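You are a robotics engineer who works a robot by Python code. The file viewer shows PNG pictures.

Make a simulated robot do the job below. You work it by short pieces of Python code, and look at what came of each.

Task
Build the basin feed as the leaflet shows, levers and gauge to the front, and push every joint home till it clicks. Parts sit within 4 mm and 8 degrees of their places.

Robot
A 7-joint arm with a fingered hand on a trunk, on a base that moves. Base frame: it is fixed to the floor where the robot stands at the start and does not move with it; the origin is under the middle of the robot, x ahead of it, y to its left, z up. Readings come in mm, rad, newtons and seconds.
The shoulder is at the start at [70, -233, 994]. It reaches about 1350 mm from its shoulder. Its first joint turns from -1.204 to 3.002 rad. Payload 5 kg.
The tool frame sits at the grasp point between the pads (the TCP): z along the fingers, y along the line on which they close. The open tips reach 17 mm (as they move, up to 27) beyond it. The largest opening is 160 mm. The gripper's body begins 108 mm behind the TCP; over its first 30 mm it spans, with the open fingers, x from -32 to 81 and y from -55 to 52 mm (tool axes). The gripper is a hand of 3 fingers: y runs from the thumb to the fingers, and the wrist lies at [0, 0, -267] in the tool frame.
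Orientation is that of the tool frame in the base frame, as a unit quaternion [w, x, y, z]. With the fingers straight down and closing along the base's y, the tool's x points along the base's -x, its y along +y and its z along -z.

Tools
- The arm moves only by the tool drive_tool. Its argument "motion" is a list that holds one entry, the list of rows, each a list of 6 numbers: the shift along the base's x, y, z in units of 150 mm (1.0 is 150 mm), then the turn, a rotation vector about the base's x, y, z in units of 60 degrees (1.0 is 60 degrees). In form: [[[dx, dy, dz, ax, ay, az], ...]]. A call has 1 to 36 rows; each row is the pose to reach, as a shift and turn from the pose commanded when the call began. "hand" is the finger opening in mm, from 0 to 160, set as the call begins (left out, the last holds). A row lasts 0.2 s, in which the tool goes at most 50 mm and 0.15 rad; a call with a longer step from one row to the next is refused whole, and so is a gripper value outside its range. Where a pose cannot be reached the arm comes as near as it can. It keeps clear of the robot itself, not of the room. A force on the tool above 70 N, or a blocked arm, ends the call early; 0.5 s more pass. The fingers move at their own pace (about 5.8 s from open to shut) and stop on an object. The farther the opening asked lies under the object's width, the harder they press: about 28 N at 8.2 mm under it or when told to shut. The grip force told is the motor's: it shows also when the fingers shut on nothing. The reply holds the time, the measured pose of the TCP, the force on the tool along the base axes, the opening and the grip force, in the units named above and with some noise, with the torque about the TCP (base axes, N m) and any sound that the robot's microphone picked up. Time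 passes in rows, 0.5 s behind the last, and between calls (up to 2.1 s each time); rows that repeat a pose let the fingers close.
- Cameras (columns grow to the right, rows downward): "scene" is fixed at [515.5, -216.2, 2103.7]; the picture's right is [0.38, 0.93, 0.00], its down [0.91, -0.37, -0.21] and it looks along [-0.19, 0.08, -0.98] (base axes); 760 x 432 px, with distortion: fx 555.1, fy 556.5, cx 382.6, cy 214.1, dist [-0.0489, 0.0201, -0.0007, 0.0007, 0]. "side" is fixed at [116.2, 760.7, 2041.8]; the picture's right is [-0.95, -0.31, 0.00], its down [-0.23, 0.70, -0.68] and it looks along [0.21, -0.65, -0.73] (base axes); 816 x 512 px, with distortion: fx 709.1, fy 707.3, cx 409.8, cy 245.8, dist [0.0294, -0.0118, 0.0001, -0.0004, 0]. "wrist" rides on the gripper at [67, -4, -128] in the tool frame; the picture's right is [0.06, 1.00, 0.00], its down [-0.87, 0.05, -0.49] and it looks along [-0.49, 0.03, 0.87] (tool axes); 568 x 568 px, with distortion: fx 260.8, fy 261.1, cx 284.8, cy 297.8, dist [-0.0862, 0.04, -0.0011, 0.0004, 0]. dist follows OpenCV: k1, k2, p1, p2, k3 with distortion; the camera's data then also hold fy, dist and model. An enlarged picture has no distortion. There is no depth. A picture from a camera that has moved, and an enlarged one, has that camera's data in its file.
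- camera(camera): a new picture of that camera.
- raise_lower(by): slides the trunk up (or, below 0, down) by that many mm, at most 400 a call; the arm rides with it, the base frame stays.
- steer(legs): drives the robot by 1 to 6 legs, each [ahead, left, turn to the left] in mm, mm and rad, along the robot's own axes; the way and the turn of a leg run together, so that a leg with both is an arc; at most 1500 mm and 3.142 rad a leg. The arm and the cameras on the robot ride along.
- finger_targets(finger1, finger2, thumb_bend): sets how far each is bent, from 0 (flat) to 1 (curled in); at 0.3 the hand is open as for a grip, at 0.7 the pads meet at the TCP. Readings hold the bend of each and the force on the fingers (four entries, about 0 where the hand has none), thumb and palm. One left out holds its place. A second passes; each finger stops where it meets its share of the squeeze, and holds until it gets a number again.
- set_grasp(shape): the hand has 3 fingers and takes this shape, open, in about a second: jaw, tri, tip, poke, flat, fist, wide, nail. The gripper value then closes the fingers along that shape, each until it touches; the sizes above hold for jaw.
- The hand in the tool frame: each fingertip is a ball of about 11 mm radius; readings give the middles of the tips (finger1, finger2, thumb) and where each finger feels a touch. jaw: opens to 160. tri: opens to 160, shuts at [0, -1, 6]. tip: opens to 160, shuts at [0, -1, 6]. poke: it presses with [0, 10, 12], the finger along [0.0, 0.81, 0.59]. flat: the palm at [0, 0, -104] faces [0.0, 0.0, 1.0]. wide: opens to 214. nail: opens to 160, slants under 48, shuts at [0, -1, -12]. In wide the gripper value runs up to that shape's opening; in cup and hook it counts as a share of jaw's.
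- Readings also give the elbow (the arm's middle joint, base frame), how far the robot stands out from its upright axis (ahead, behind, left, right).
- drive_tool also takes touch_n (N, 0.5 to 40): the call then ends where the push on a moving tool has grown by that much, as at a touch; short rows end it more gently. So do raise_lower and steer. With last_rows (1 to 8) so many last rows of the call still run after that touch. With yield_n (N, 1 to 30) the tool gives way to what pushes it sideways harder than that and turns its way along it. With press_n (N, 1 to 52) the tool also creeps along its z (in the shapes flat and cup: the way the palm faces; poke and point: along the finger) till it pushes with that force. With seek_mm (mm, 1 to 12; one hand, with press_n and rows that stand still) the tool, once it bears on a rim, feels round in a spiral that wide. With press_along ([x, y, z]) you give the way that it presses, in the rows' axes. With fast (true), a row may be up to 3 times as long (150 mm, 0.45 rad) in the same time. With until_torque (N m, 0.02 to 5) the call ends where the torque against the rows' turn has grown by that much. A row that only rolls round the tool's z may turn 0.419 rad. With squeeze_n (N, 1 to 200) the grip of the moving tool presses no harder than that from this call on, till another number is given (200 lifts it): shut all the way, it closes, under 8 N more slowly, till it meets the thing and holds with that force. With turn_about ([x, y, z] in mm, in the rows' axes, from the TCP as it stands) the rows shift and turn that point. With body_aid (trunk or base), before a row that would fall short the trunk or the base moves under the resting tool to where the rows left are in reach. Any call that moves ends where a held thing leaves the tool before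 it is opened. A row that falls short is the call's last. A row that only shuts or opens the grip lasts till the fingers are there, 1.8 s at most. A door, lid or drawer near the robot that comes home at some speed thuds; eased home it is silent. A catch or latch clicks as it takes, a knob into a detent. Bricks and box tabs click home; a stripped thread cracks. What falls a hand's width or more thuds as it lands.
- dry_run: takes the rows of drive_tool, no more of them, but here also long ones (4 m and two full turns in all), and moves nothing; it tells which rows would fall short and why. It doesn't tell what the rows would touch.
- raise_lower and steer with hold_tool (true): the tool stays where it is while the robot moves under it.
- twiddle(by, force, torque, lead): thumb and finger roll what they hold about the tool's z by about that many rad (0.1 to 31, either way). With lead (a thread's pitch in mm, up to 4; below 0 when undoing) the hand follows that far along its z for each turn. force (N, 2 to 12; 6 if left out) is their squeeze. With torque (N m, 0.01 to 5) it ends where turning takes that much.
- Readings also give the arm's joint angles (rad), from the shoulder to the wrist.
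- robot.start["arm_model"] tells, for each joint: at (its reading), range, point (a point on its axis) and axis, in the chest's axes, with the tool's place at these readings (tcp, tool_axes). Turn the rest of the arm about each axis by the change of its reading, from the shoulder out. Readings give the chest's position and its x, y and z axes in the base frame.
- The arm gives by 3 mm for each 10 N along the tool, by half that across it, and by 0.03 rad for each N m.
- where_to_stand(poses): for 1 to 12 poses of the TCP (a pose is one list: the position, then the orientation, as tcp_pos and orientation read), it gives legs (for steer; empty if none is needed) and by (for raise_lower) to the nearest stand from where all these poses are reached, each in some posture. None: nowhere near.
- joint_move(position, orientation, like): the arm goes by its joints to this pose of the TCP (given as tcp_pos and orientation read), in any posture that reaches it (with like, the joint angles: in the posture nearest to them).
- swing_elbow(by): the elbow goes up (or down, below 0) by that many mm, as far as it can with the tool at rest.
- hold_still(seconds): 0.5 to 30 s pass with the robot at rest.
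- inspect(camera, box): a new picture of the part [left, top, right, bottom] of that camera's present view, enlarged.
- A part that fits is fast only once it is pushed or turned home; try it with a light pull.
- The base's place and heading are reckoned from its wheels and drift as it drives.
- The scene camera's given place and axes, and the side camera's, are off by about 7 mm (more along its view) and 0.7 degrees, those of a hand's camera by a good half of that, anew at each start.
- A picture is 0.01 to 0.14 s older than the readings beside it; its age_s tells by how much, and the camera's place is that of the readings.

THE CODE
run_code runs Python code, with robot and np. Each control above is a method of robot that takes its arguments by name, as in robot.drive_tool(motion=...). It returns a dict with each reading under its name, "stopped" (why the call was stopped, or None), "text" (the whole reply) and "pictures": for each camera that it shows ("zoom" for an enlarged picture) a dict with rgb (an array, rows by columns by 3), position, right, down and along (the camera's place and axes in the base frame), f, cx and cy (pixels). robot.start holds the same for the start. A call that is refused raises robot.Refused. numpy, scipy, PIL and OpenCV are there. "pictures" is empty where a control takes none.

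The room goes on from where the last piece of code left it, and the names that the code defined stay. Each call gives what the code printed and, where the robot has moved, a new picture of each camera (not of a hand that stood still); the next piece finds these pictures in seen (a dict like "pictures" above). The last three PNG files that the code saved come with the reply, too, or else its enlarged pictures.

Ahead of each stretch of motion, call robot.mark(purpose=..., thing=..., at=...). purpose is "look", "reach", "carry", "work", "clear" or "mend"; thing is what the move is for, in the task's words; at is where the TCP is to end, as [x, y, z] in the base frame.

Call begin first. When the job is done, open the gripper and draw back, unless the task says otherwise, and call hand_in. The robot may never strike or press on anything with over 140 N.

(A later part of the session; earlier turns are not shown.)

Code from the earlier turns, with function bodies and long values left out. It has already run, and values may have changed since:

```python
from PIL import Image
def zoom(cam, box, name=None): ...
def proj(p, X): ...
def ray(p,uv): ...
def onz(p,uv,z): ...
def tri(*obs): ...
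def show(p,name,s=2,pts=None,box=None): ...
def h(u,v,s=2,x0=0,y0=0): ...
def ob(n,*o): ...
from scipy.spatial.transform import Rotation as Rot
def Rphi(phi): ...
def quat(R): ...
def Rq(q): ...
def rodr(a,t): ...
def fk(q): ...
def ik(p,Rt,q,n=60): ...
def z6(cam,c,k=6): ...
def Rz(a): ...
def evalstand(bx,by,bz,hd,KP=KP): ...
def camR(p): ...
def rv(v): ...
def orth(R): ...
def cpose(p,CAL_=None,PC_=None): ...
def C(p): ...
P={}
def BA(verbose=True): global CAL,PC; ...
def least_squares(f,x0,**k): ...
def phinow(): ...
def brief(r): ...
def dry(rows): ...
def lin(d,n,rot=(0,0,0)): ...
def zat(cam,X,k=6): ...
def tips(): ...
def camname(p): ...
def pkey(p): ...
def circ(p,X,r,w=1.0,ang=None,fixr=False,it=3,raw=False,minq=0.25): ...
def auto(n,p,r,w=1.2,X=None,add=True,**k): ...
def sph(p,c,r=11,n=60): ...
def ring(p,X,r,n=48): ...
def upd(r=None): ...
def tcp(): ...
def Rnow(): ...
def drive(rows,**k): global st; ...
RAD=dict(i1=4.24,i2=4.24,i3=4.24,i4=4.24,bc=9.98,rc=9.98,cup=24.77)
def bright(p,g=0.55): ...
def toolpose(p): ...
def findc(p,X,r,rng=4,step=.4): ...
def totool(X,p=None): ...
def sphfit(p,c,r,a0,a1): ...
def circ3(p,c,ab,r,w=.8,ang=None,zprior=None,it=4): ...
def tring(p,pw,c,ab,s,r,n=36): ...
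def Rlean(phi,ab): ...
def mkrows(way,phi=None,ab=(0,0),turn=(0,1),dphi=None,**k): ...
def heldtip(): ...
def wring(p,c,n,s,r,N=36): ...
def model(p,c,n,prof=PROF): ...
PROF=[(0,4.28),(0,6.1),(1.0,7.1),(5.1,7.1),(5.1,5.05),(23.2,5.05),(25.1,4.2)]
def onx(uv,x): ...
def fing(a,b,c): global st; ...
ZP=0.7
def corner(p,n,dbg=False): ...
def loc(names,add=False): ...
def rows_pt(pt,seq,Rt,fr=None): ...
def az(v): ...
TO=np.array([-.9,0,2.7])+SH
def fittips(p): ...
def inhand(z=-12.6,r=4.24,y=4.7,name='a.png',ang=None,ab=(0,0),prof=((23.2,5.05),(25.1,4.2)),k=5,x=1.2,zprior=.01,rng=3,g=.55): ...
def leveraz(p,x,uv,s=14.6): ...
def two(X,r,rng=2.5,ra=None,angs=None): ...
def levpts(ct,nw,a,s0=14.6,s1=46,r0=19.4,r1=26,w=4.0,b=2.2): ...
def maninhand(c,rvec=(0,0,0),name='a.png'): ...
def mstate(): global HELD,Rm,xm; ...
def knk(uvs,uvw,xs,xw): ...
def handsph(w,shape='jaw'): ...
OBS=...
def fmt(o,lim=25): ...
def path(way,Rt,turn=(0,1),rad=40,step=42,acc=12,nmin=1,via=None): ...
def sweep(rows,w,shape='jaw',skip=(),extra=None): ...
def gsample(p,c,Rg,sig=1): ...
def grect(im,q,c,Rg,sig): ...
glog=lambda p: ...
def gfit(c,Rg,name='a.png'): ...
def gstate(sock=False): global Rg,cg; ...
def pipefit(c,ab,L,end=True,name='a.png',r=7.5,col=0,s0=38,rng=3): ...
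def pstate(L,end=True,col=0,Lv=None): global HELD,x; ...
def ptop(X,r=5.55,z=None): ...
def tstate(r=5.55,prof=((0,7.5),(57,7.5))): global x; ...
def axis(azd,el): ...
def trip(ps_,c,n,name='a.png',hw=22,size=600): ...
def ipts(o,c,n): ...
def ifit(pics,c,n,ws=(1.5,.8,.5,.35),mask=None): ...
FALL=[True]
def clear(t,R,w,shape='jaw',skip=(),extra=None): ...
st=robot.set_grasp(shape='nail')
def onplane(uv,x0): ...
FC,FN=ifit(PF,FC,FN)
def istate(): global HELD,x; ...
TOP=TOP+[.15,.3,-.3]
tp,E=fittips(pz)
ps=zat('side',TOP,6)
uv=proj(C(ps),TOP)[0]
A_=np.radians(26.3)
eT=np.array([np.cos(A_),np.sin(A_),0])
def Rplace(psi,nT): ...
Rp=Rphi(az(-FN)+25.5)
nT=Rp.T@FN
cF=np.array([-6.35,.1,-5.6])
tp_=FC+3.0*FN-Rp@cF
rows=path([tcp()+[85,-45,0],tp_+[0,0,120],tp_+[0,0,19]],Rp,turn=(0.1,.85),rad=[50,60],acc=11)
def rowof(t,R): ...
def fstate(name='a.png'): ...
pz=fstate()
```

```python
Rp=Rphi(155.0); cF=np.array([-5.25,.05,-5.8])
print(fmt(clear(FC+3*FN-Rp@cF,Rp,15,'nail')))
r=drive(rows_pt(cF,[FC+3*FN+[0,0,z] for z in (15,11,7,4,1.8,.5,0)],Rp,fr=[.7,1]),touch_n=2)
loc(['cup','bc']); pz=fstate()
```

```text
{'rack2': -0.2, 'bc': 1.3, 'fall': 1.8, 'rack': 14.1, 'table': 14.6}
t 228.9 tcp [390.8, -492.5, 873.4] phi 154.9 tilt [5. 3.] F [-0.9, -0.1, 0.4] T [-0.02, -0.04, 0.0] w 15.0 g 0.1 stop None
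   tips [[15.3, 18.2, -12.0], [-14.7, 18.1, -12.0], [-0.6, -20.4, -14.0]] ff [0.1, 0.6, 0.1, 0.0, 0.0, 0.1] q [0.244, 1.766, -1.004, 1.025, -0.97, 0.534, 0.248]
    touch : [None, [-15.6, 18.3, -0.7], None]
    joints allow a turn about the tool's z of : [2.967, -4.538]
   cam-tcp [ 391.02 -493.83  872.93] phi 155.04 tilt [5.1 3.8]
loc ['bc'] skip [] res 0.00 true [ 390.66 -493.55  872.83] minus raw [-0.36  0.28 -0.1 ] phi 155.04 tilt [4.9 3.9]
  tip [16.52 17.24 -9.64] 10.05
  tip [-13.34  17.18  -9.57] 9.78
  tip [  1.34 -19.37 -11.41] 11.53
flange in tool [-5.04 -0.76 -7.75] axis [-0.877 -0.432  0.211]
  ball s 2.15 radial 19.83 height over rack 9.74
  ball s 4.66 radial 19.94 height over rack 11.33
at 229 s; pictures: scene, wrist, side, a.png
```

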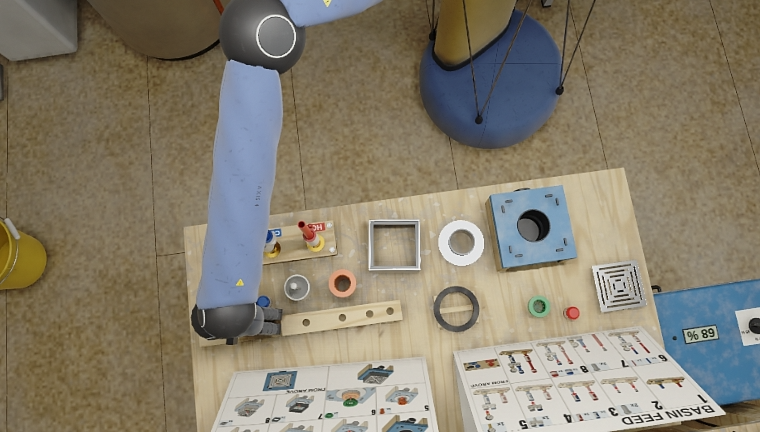

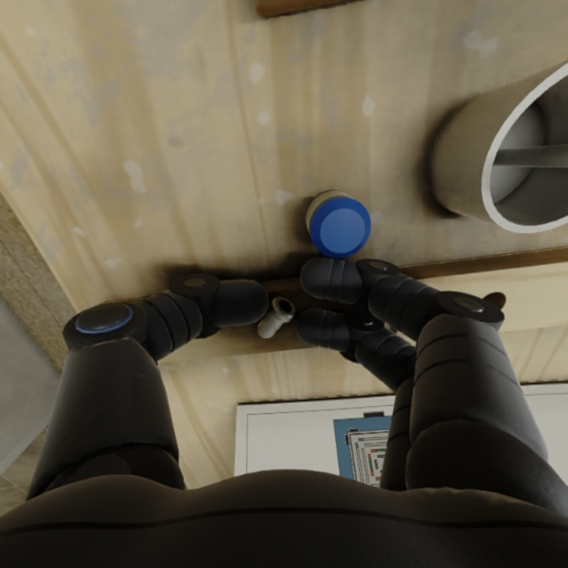

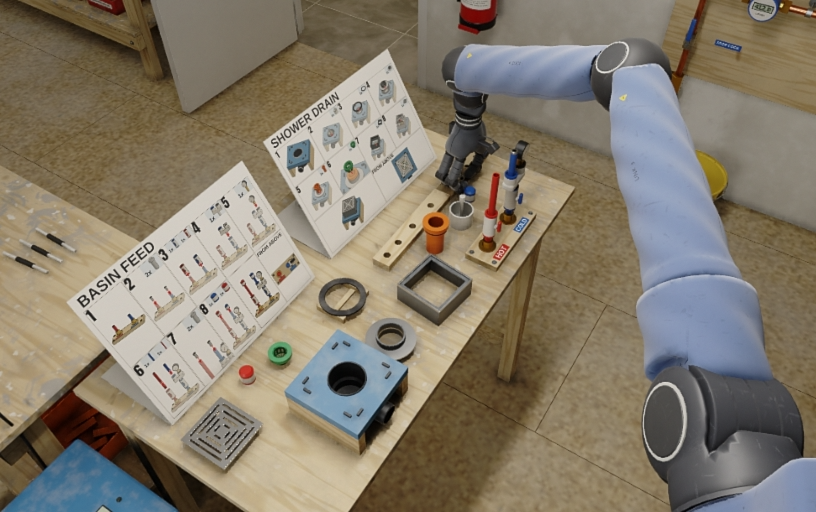

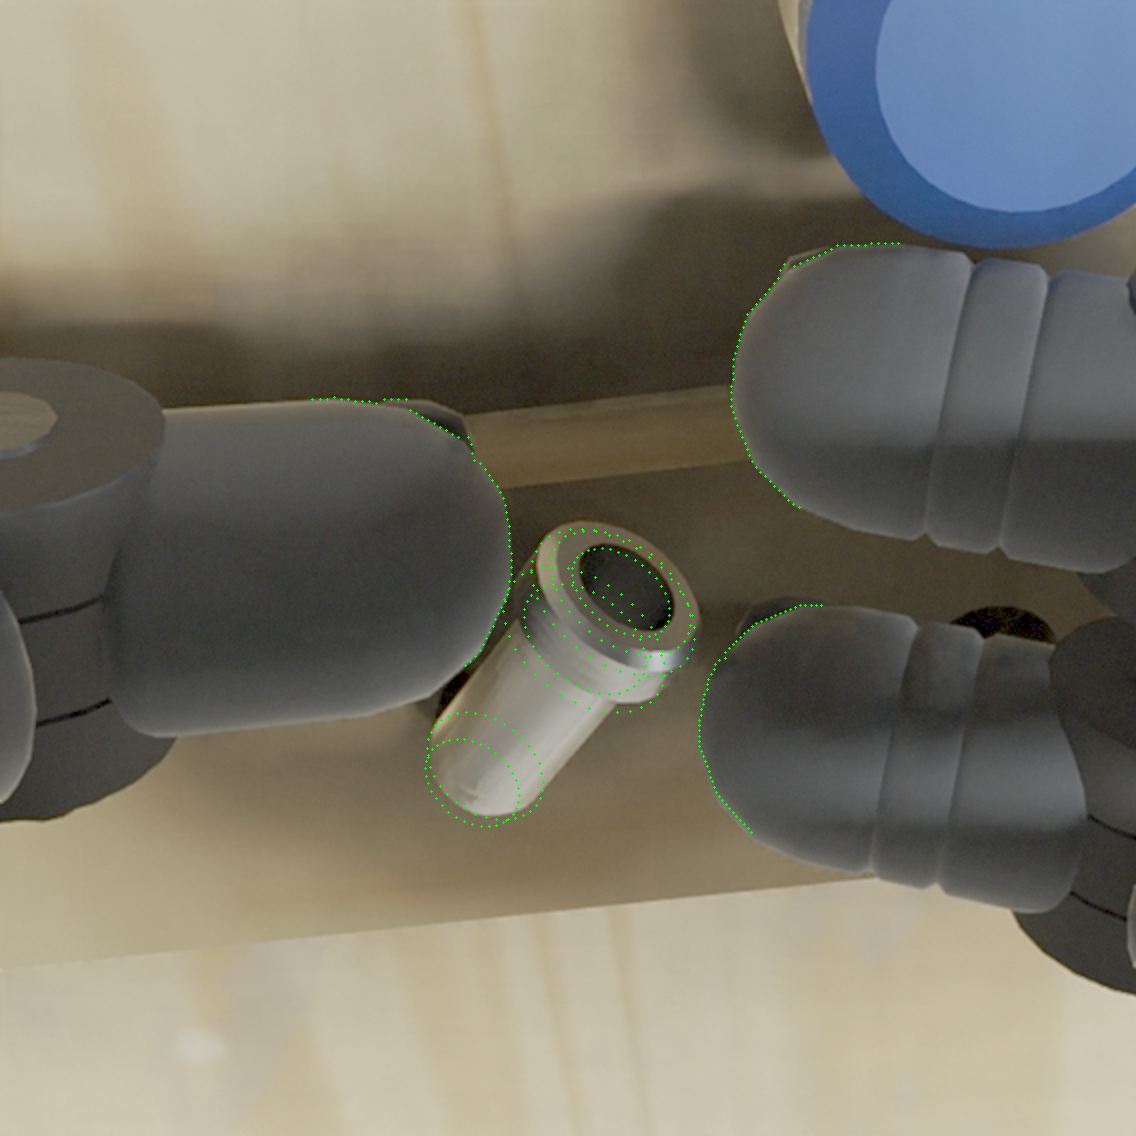

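```python
r=drive([np.r_[0,0,.3/150,0,0,0]]*5,hand=3,squeeze_n=6)
loc(['cup','bc'])
def fin(c,n,name='a.png',ws=(1.5,.8,.5,.35)):
    """insert's face and axis in the tool frame, from the wrist camera"""
    pz=z6('wrist',(277,308),4.5); t,R=toolpose(pz); tp=np.array(st['fingertips'])+TO
    Bw=t+tp@R.T
    def mk(B,o):
        m=np.ones(len(B),bool)
        for b,r_ in zip(Bw,(10.2,10.2,11.3)):
            d=B-o; d/=np.linalg.norm(d,axis=1)[:,None]; m&=np.linalg.norm(np.cross(b-o,d),axis=1)>r_+.3
        return m
    cw,nw=ifit([pz],t+R@c,R@n,ws=ws,mask=[mk]); c,n=(cw-t)@R,nw@R
    print('in tool: face',c.round(2),'flange',(c+3*n).round(2),'axis',n.round(3))
    if name: show(bright(pz,.45),name,1.8,pts=model(pz,cw,nw))
    return c,n,pz
nT=FN@Rnow(); cT=np.array([-5.05,-.3,-6.7])-3*nT
cT,nT,pz=fin(cT,nT)
```

```text
t 230.7 tcp [391.0, -492.4, 873.6] phi 154.9 tilt [5. 3.] F [-1.0, -0.3, 1.8] T [0.01, -0.01, 0.0] w 2.9 g 5.9 stop None
   tips [[15.2, 7.1, -13.1], [-14.6, 13.4, -11.3], [0.5, -13.9, -14.4]] ff [0.0, 4.7, 0.0, 0.0, 4.9, 0.0] q [0.244, 1.766, -1.004, 1.025, -0.972, 0.534, 0.248]
    mean force : [0.28, -0.32, 1.09]
    touch : [None, [-10.5, 6.2, -9.8], [-3.8, -5.7, -10.8]]
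    joints allow a turn about the tool's z of : [2.967, -4.538]
   cam-tcp [ 391.28 -493.72  873.16] phi 155.04 tilt [5.5 3.8]
loc ['bc'] skip [] res 0.00 true [ 390.91 -493.4   873.06] minus raw [-0.37  0.32 -0.09] phi 155.05 tilt [5.4 3.9]
insert face [ 392.95 -492.53  882.44] axis [ 0.544 -0.82  -0.18 ] az 123.6 dip 10.4 inl 0.98 [57]
in tool: face [-1.51  1.71 -9.36] flange [-4.03  0.16 -8.83] axis [-0.838 -0.515  0.179]
at 231 s; pictures: scene, wrist, side, a.png
```

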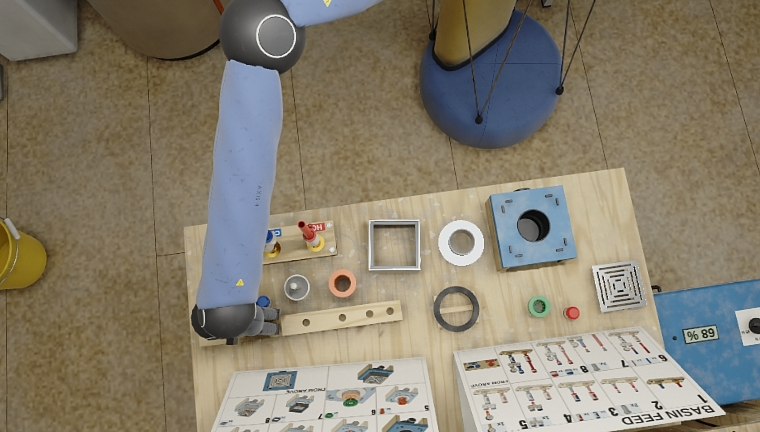

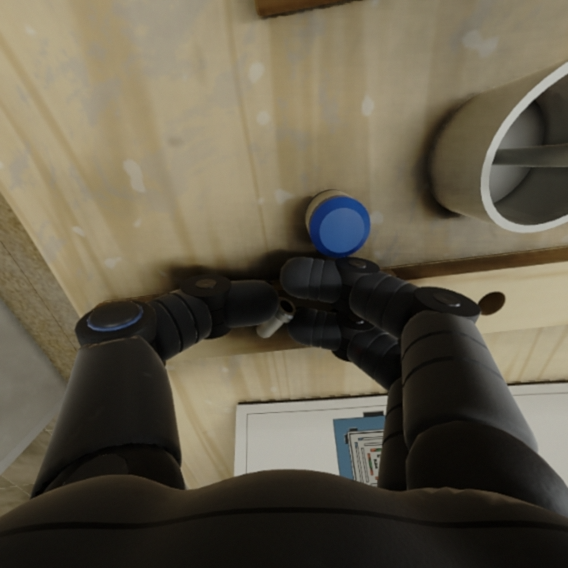

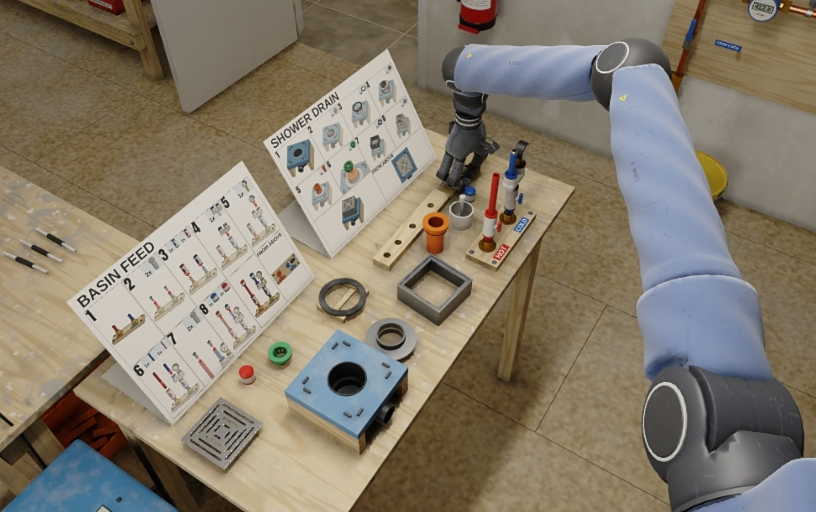

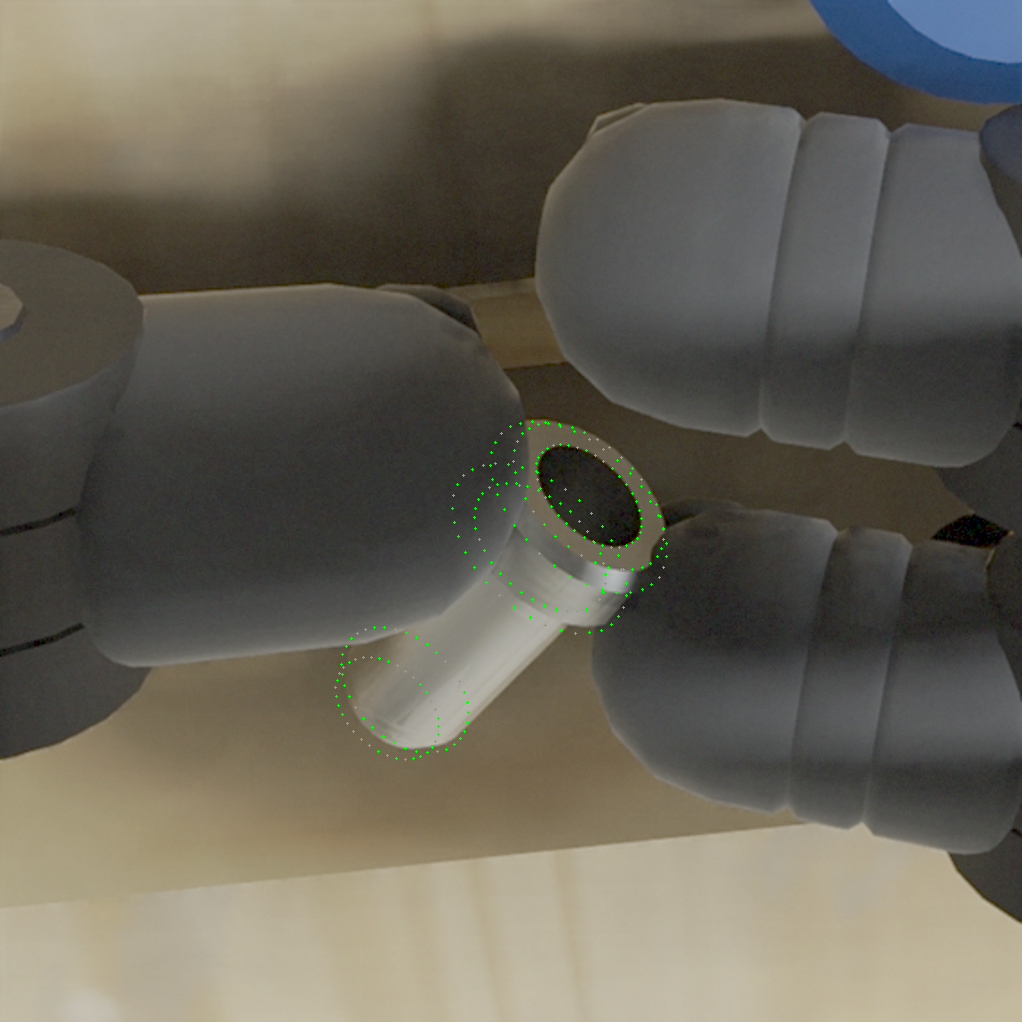

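```python
TOP=P['rpt']+[0,0,ZP]
robot.mark(purpose='carry',thing='pipe insert',at=[float(v) for v in TOP+[0,0,8]])
r=drive([np.r_[0,0,z/150,0,0,0] for z in (3,10)])
FALL[0]=False
loc(['cup','bc'])
cT,nT,pz=fin(cT,nT)
Rf=Rplace(250,nT); tipT=cT+nT*24.8; tf=TOP+[0,0,12]-Rf@tipT; p0=tcp()
ext=np.array([np.r_[cT+nT*s,5.5] for s in (10,20)])
for way,turn in (([p0+[0,0,150],np.array([385,-390,1140.]),tf+[0,0,18],tf],(.06,.93)),):
    rows=path(way,Rf,turn=turn,rad=[90,80,18],acc=8,step=26); sweep(rows,3,'nail',extra=ext); dry(rows)
    print(np.array([np.r_[p0+r_[:3]*150,p0+r_[:3]*150+rv(r_[3:]*np.radians(60))@Rnow()@[0,0,-267]] for r_ in rows]).round()[::2])
```

```text
t 231.5 tcp [390.9, -493.2, 885.6] phi 155.2 tilt [7. 3.] F [0.2, -0.6, -1.0] T [0.01, -0.04, 0.05] w 2.7 g 5.8 stop None
   tips [[15.2, 7.1, -13.1], [-14.7, 13.2, -10.9], [0.0, -14.3, -13.1]] ff [0.0, 4.3, 0.0, 0.0, 4.3, 0.0] q [0.244, 1.777, -0.997, 1.028, -0.983, 0.538, 0.243]
    touch : [None, [-10.0, 6.3, -9.8], [-3.8, -7.0, -10.8]]
    joints allow a turn about the tool's z of : [2.967, -4.712]
   cam-tcp [ 389.39 -493.27  885.22] phi 155.05 tilt [4.8 3.4]
loc ['cup', 'bc'] skip [] res 0.01 true [ 390.53 -494.24  884.69] minus raw [ 1.14 -0.96 -0.53] phi 155.05 tilt [5.3 2.6]
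insert face [ 392.75 -493.24  893.51] axis [ 0.536 -0.824 -0.186] az 123.0 dip 10.7 inl 0.95 [60]
in tool: face [-1.62  1.88 -8.8 ] flange [-4.12  0.31 -8.24] axis [-0.832 -0.522  0.187]
23 rows, clearances {'bc': 4.6, 'rack2': 9.6, 'rpt': 11.3}
23 every row is in reach
fingertips at the last pose, as now bent (base frame): [[285.0, -299.0, 1143.0], [266.0, -290.0, 1121.0], [295.0, -298.0, 1120.0]]
[[ 391. -494.  889.  389. -495. 1156.]
 [ 391. -494.  916.  398. -494. 1183.]
 [ 391. -494.  958.  447. -481. 1219.]
 [ 390. -489. 1000.  490. -454. 1245.]
 [ 390. -475. 1040.  523. -411. 1262.]
 [ 388. -453. 1075.  545. -354. 1268.]
 [ 385. -423. 1105.  550. -287. 1265.]
 [ 371. -391. 1128.  532. -218. 1253.]
 [ 345. -360. 1140.  487. -154. 1232.]
 [ 312. -334. 1142.  423. -100. 1205.]
 [ 283. -312. 1138.  373.  -65. 1188.]
 [ 280. -309. 1125.  369.  -63. 1175.]]
at 232 s; pictures: scene, wrist, side, a.png
```

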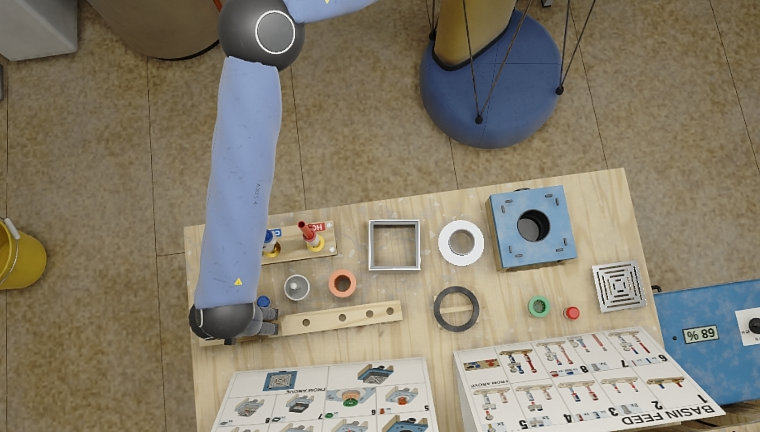

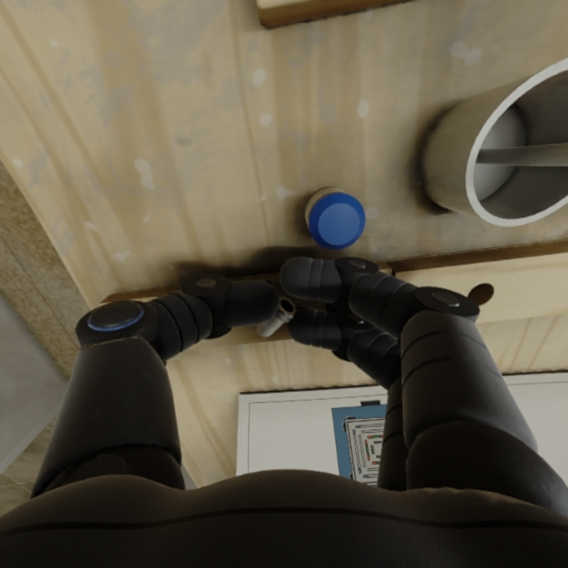

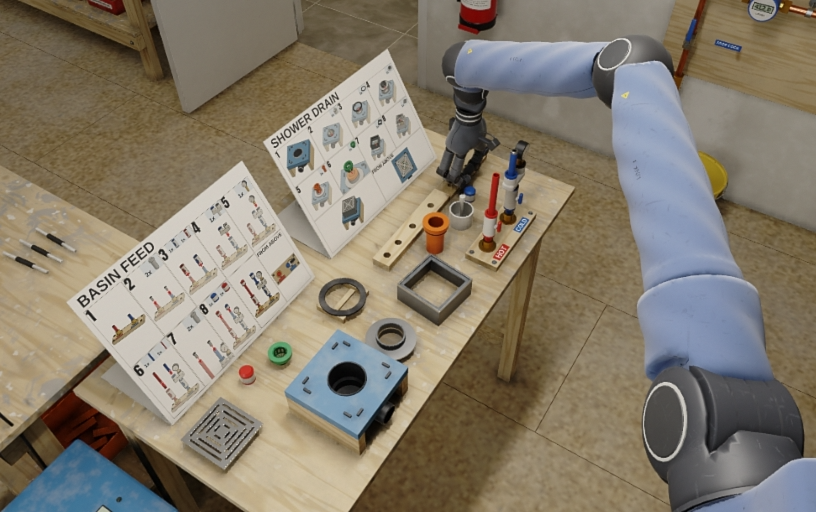

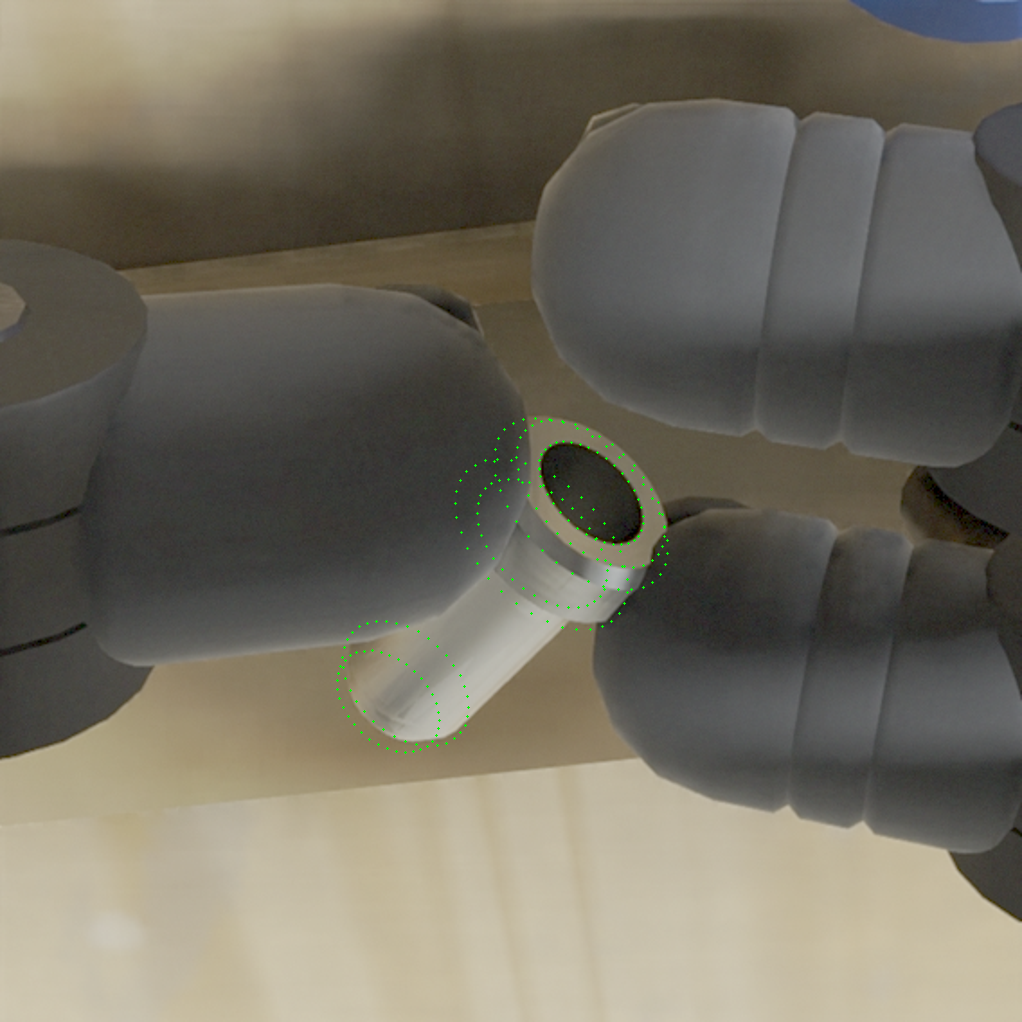

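```python
r=drive(rows)
RAD['bi']=4.24
loc(['cl','hl','cup','bc','or','bi'])
cT,nT,pz=fin(cT,nT)
cw,nw=tcp()+Rnow()@cT,Rnow()@nT; print('tip-top',cw+nw*24.8-TOP,nw)
pa=zat('scene',cw+nw*15); pb=zat('side',cw+nw*15); pc_=zat('wrist',cw+nw*22,4)
def trip2(ps_,c,n,name='b.png',hw=30,size=620):
    ims=[]
    for p in ps_:
        q=C(p); uv=proj(q,c+n*20)[0]; k=np.linalg.norm(proj(q,c+n*20+q['right'])[0]-uv)*hw
        ims.append(show(bright(p,.6),None,size/(2*k),pts=np.concatenate([model(p,c,n,[PROF[i] for i in (0,3,5,6)]),ring(p,TOP,7.5)]),box=(uv[0]-k,uv[1]-k,uv[0]+k,uv[1]+k)))
    I=Image.new('RGB',(size*len(ims),size))
    for i,im in enumerate(ims): I.paste(im,(size*i,0))
    I.save(name)
trip2([pc_,pb,pa],cw,nw)
```

```text
t 237.7 tcp [278.9, -306.6, 1127.5] phi 323.6 tilt [-334. -924.] F [-0.2, -0.5, 0.7] T [0.02, -0.02, 0.0] w 2.4 g 6.2 stop None
   tips [[15.2, 7.1, -13.1], [-14.7, 13.2, -10.9], [0.0, -14.3, -13.1]] ff [0.1, 4.3, 0.0, 0.0, 4.4, 0.0] q [-0.81, 2.515, -0.562, 2.047, -1.323, -0.129, -0.7]
    touch : [None, [-10.1, 5.2, -9.9], [-5.5, -5.9, -11.3]]
    joints allow a turn about the tool's z of : [3.665, -2.269]
   cam-tcp [ 278.49 -307.24 1124.53] phi 323.63 tilt [-334.2 -923.8]
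loc ['cl4'] skip ['cl1', 'cl2', 'cl3', 'hl1', 'hl2', 'hl3', 'hl4', 'cup', 'bc', 'bi'] res 0.01 true [ 278.58 -305.06 1122.95] minus raw [ 0.08  2.17 -1.58] phi 323.31 tilt [-334.8 -922.8]
insert face [ 278.81 -296.47 1123.86] axis [ 0.006  0.008 -1.   ] az 232.5 dip 89.4 inl 0.97 [58]
in tool: face [-2.    1.94 -8.18] flange [-4.49  0.35 -7.64] axis [-0.83  -0.528  0.181]
tip-top [-1.462  3.705  9.81 ] [ 0.006  0.008 -1.   ]
at 238 s; pictures: scene, wrist, side, a.png, b.png
```

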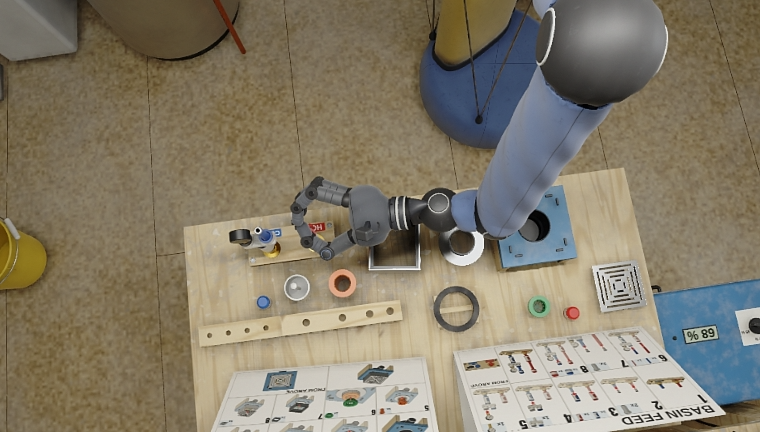

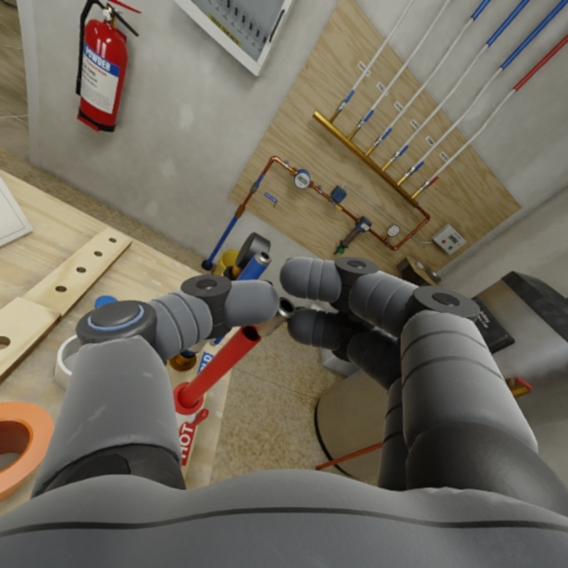

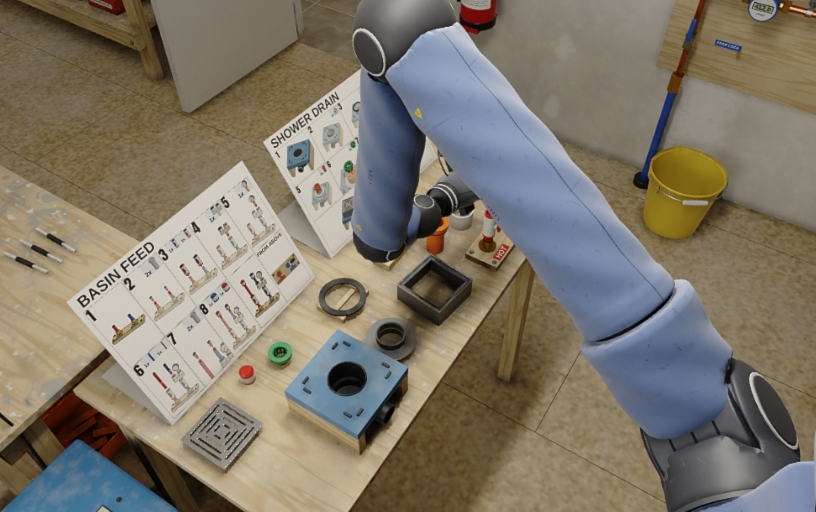

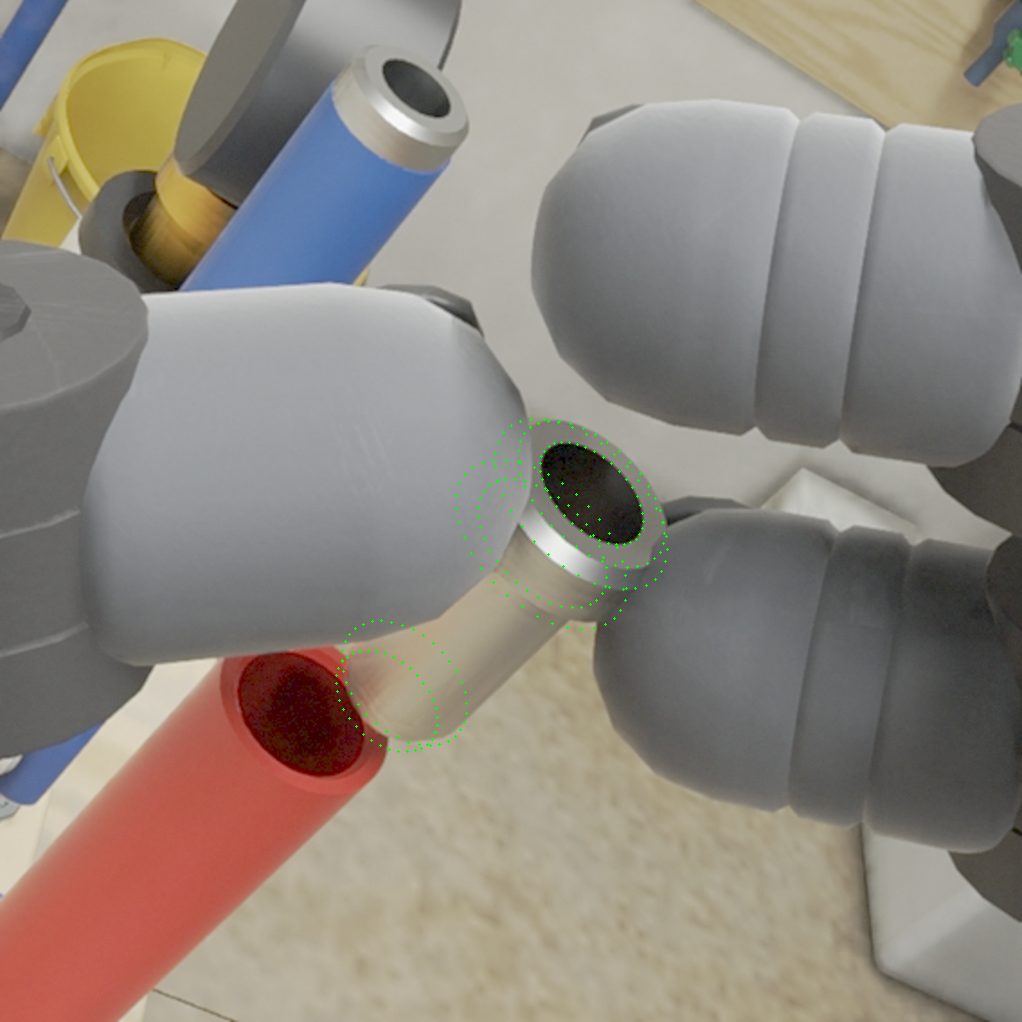

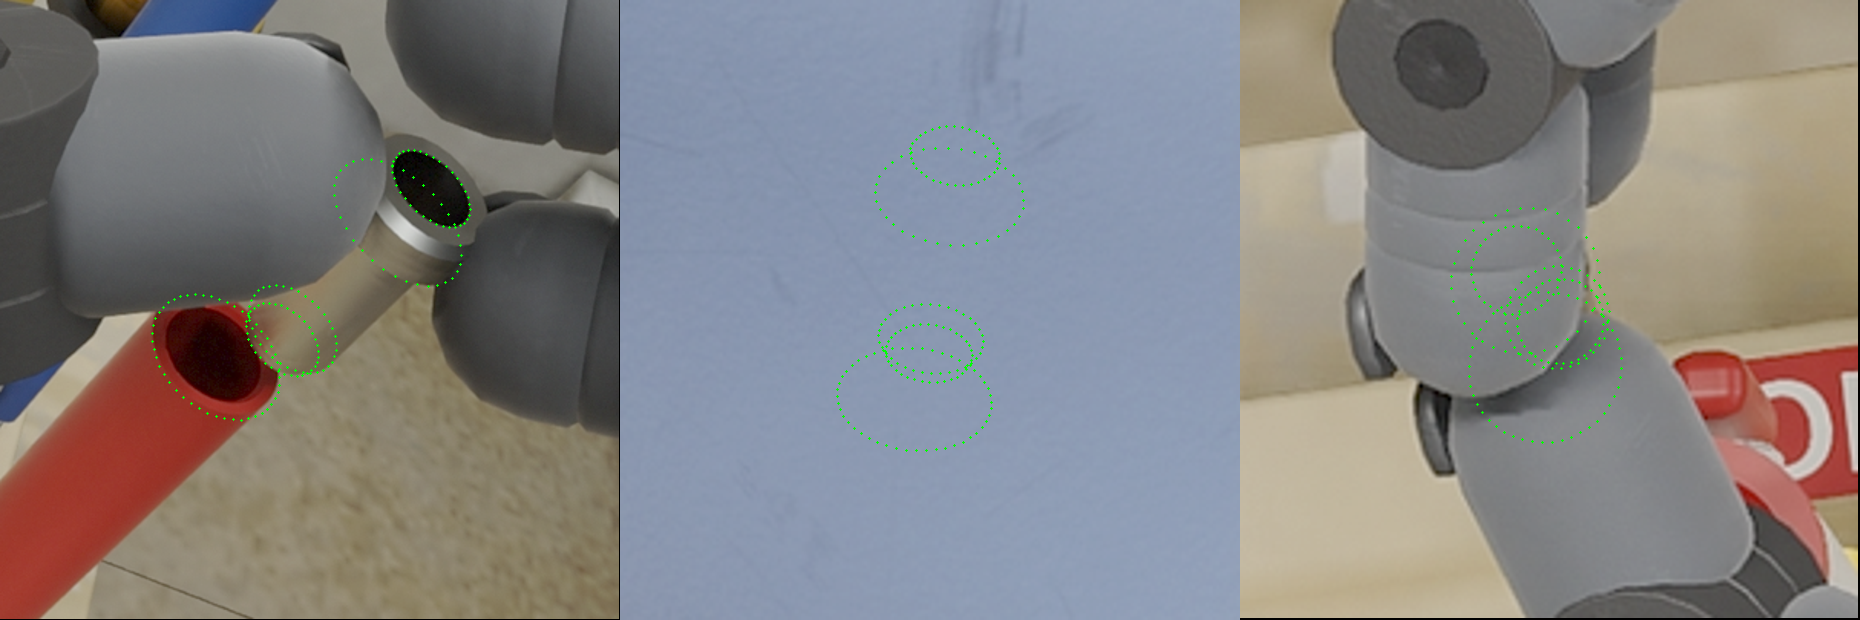

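```python
P['h3']=np.r_[P['i3'][:2],872.8]
for k_ in ('h1','h2','h3','h4'):
    pa_=zat('scene',P[k_]); Y=circ(pa_,P[k_],5.65,.9); print(k_,(Y[0]-P[k_]).round(2),np.round(Y[1:4],2)); P[k_]=Y[0]; RAD[k_]=float(Y[1])
pa_=zat('scene',P['bi']); Y=circ(pa_,findc(pa_,P['bi'],4.24),4.24,.7); print('bi',(Y[0]-P['bi']).round(2),np.round(Y[1:4],2))
RAD['rpt']=5.6
for i in range(2): loc(['cl','hl','h1','h2','h3','h4','bi','rpt'])
pa=zat('scene',tcp()-Rnow()[:,2]*30); show(bright(pa,.7),'b.png',2)
pw=z6('wrist',(284,300),1.3); show(pw,'a.png',2.5,pts=np.concatenate([ring(pw,P[k_],RAD[k_]) for k_ in ('h1','h2','h3','h4','bi','rpt','cup','bc')]))
```

```text
h1 [-0.13 -0.05  0.  ] [5.68 0.04 1.  ]
h2 [-0.08 -0.05  0.  ] [5.66 0.02 1.  ]
h3 [-0.1  -0.01  0.  ] [5.67 0.03 1.  ]
h4 [ 0.28 -0.36  0.  ] [5.68 0.03 1.  ]
bi [ 0.09 -0.58  0.  ] [4.18 0.03 1.  ]
loc ['cl4', 'h1', 'h2', 'h3', 'h4', 'bi', 'rpt'] skip ['cl1', 'cl2', 'cl3', 'hl1', 'hl2', 'hl3', 'hl4'] res 0.13 true [ 278.04 -304.6  1122.35] minus raw [-0.45  2.63 -2.18] phi 323.51 tilt [-333.  -923.9]
loc ['cl4', 'h1', 'h2', 'h3', 'h4', 'bi', 'rpt'] skip ['cl1', 'cl2', 'cl3', 'hl1', 'hl2', 'hl3', 'hl4'] res 0.13 true [ 278.02 -304.65 1122.33] minus raw [-0.48  2.59 -2.19] phi 323.50 tilt [-333.  -923.8]
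at 238 s; pictures: b.png, a.png
```

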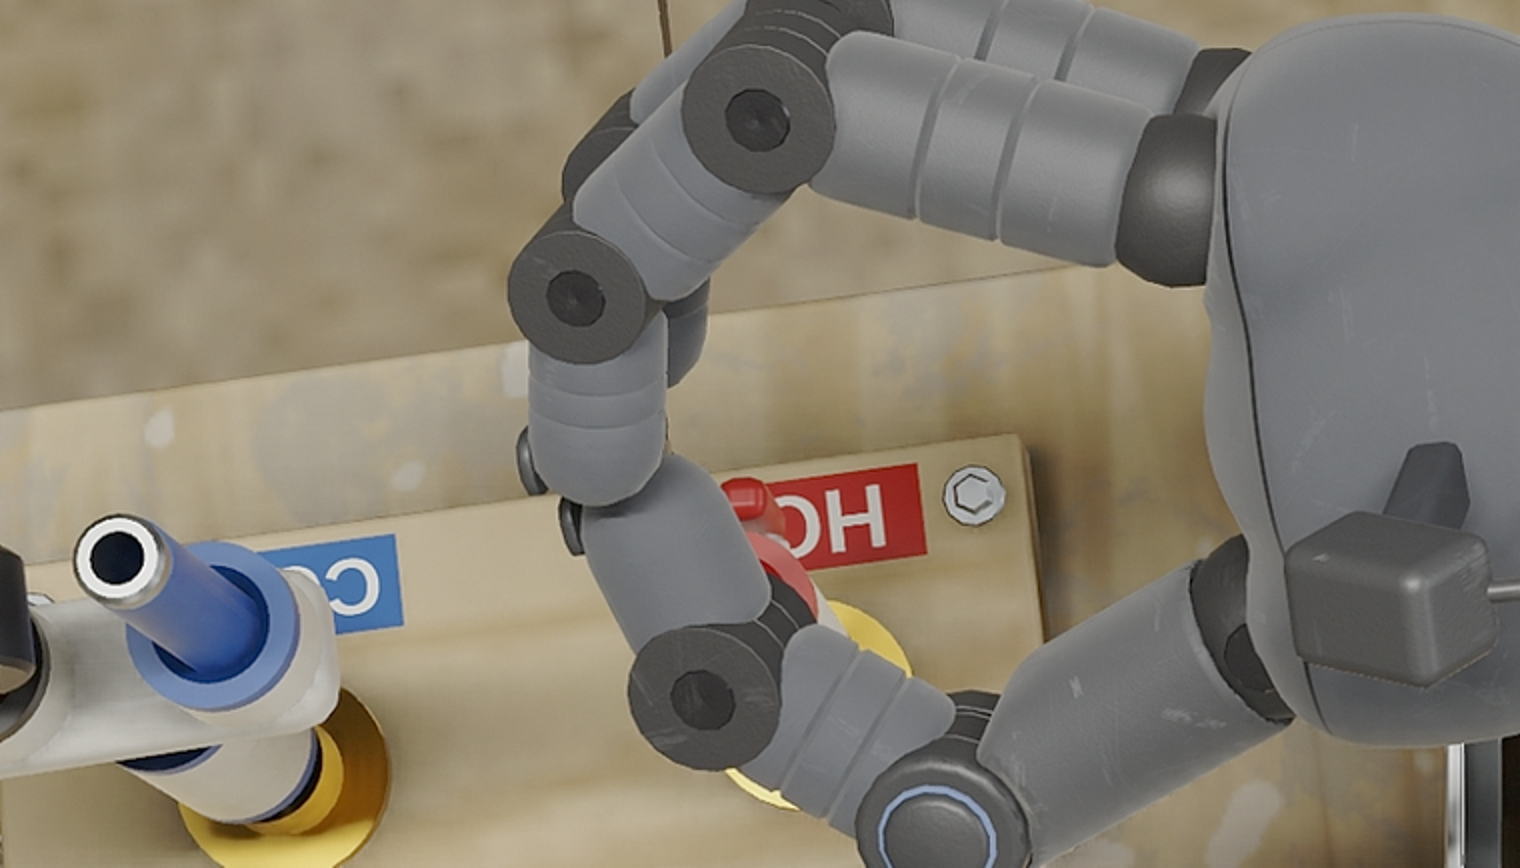

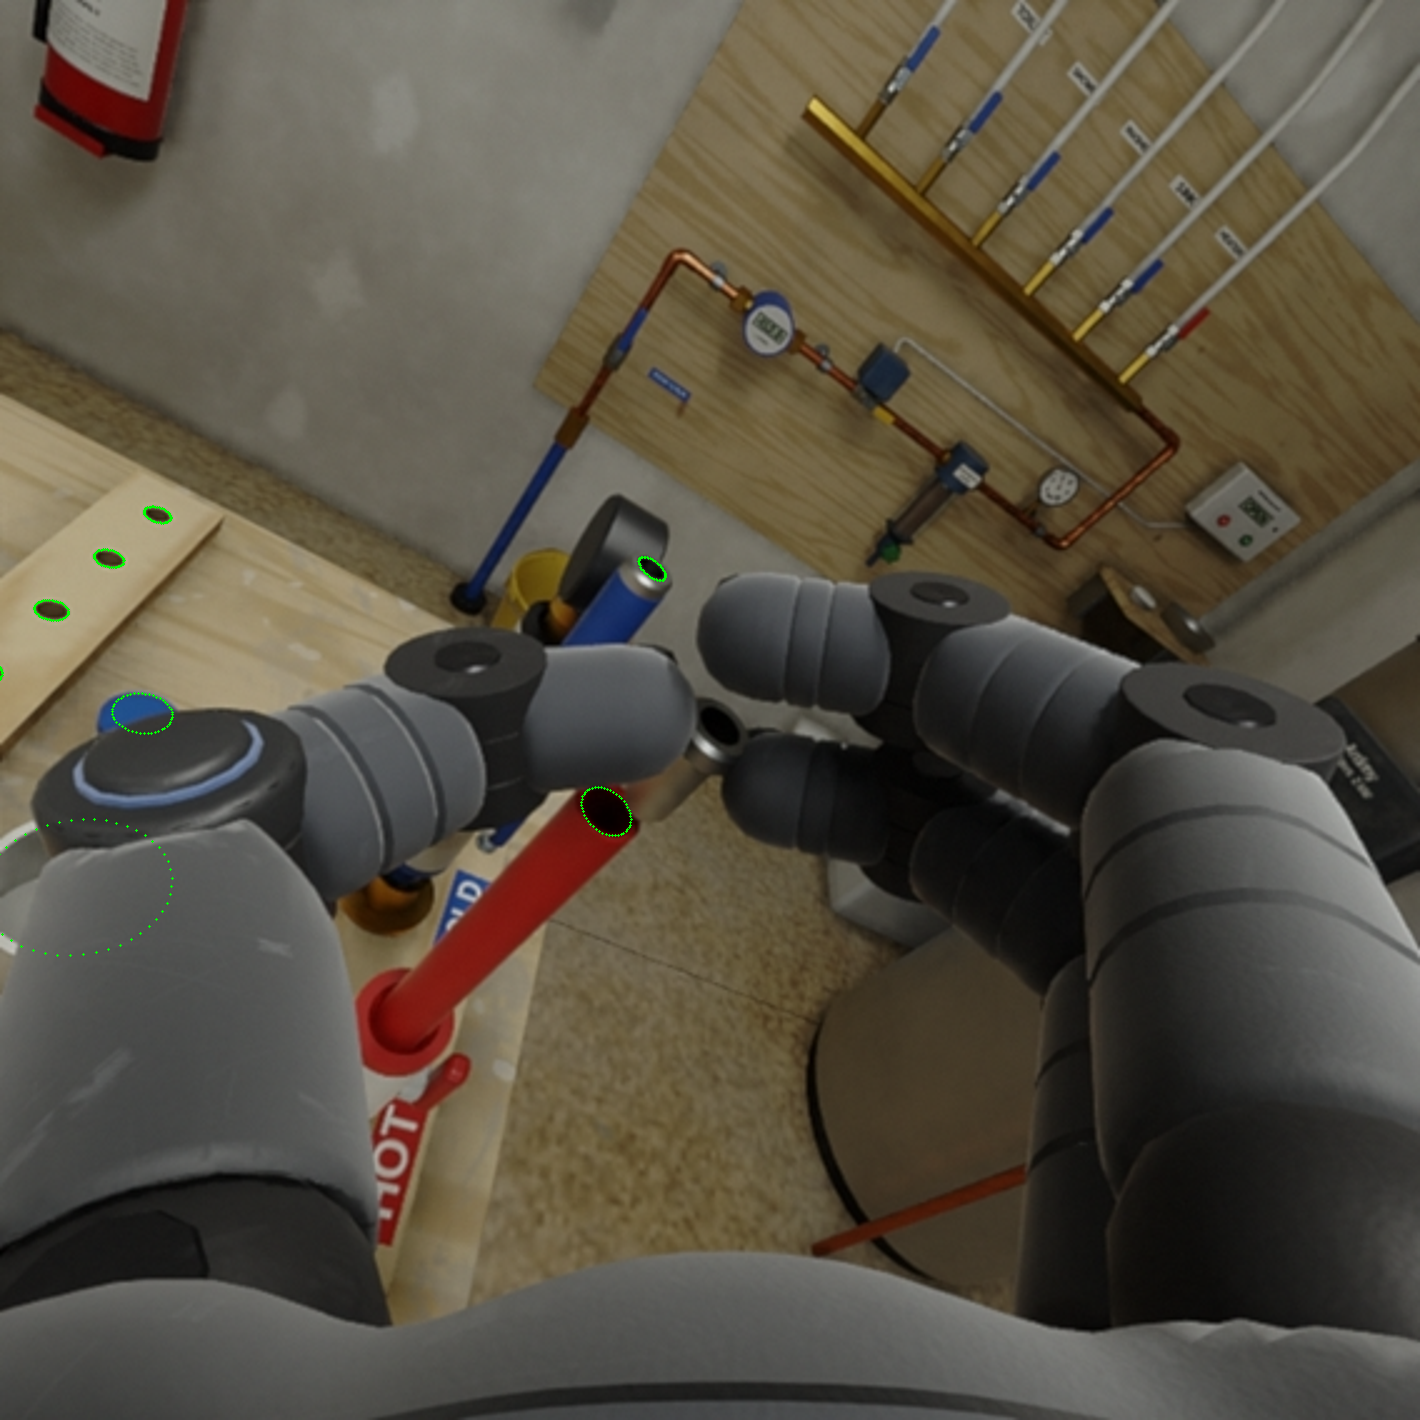

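```python
t,R=toolpose(pw)
for nm,a,b,x0 in (('td',(702,699),(468,657),14.0),('f1d',(576,298),(940,594),27.3),('f1m',(757,119),(1230,705),28.3)):
    X,e=tri((C(pa),h(*a,2)),(C(pw),h(*b,2.5))); print(nm,totool(X).round(2),e,'on plane',onplane(b,x0))
oc=totool(C(pw)['position']); fl=cT+3*nT; k_=(-6.8-oc[2])/(fl[2]-oc[2]); cT2=oc+(cT-oc)*k_; print(cT2)
cw,nw=tcp()+Rnow()@cT2,Rnow()@nT; print('tip-top',cw+nw*24.8-TOP,nw)
pa2=zat('scene',cw); uv=proj(C(pa2),cw+nw*5)[0]
show(bright(pa2,.6),'b.png',12,pts=model(pa2,cw,nw,[PROF[i] for i in (3,5)]),box=(uv[0]-40,uv[1]-40,uv[0]+45,uv[1]+45))
pc_=zat('wrist',cw+nw*22,6); show(bright(pc_,.7),'a.png',1.8,pts=np.concatenate([model(pc_,cw,nw,[PROF[i] for i in (0,3,5,6)]),ring(pc_,TOP,7.5)]))
```

```text
td [ 13.43 -37.82 -17.39] [0.0, 0.0] on plane [ 14.  -37.5 -18.5]
f1d [ 27.31  32.64 -15.78] [0.0, 0.0] on plane [ 27.3  32.7 -15.8]
f1m [ 28.22  57.78 -48.58] [0.0, 0.0] on plane [ 28.3  57.7 -48.7]
[-2.502  1.982 -7.346]
tip-top [-2.553  3.471  8.63 ] [ 0.007  0.006 -1.   ]
at 238 s; pictures: b.png, a.png
```

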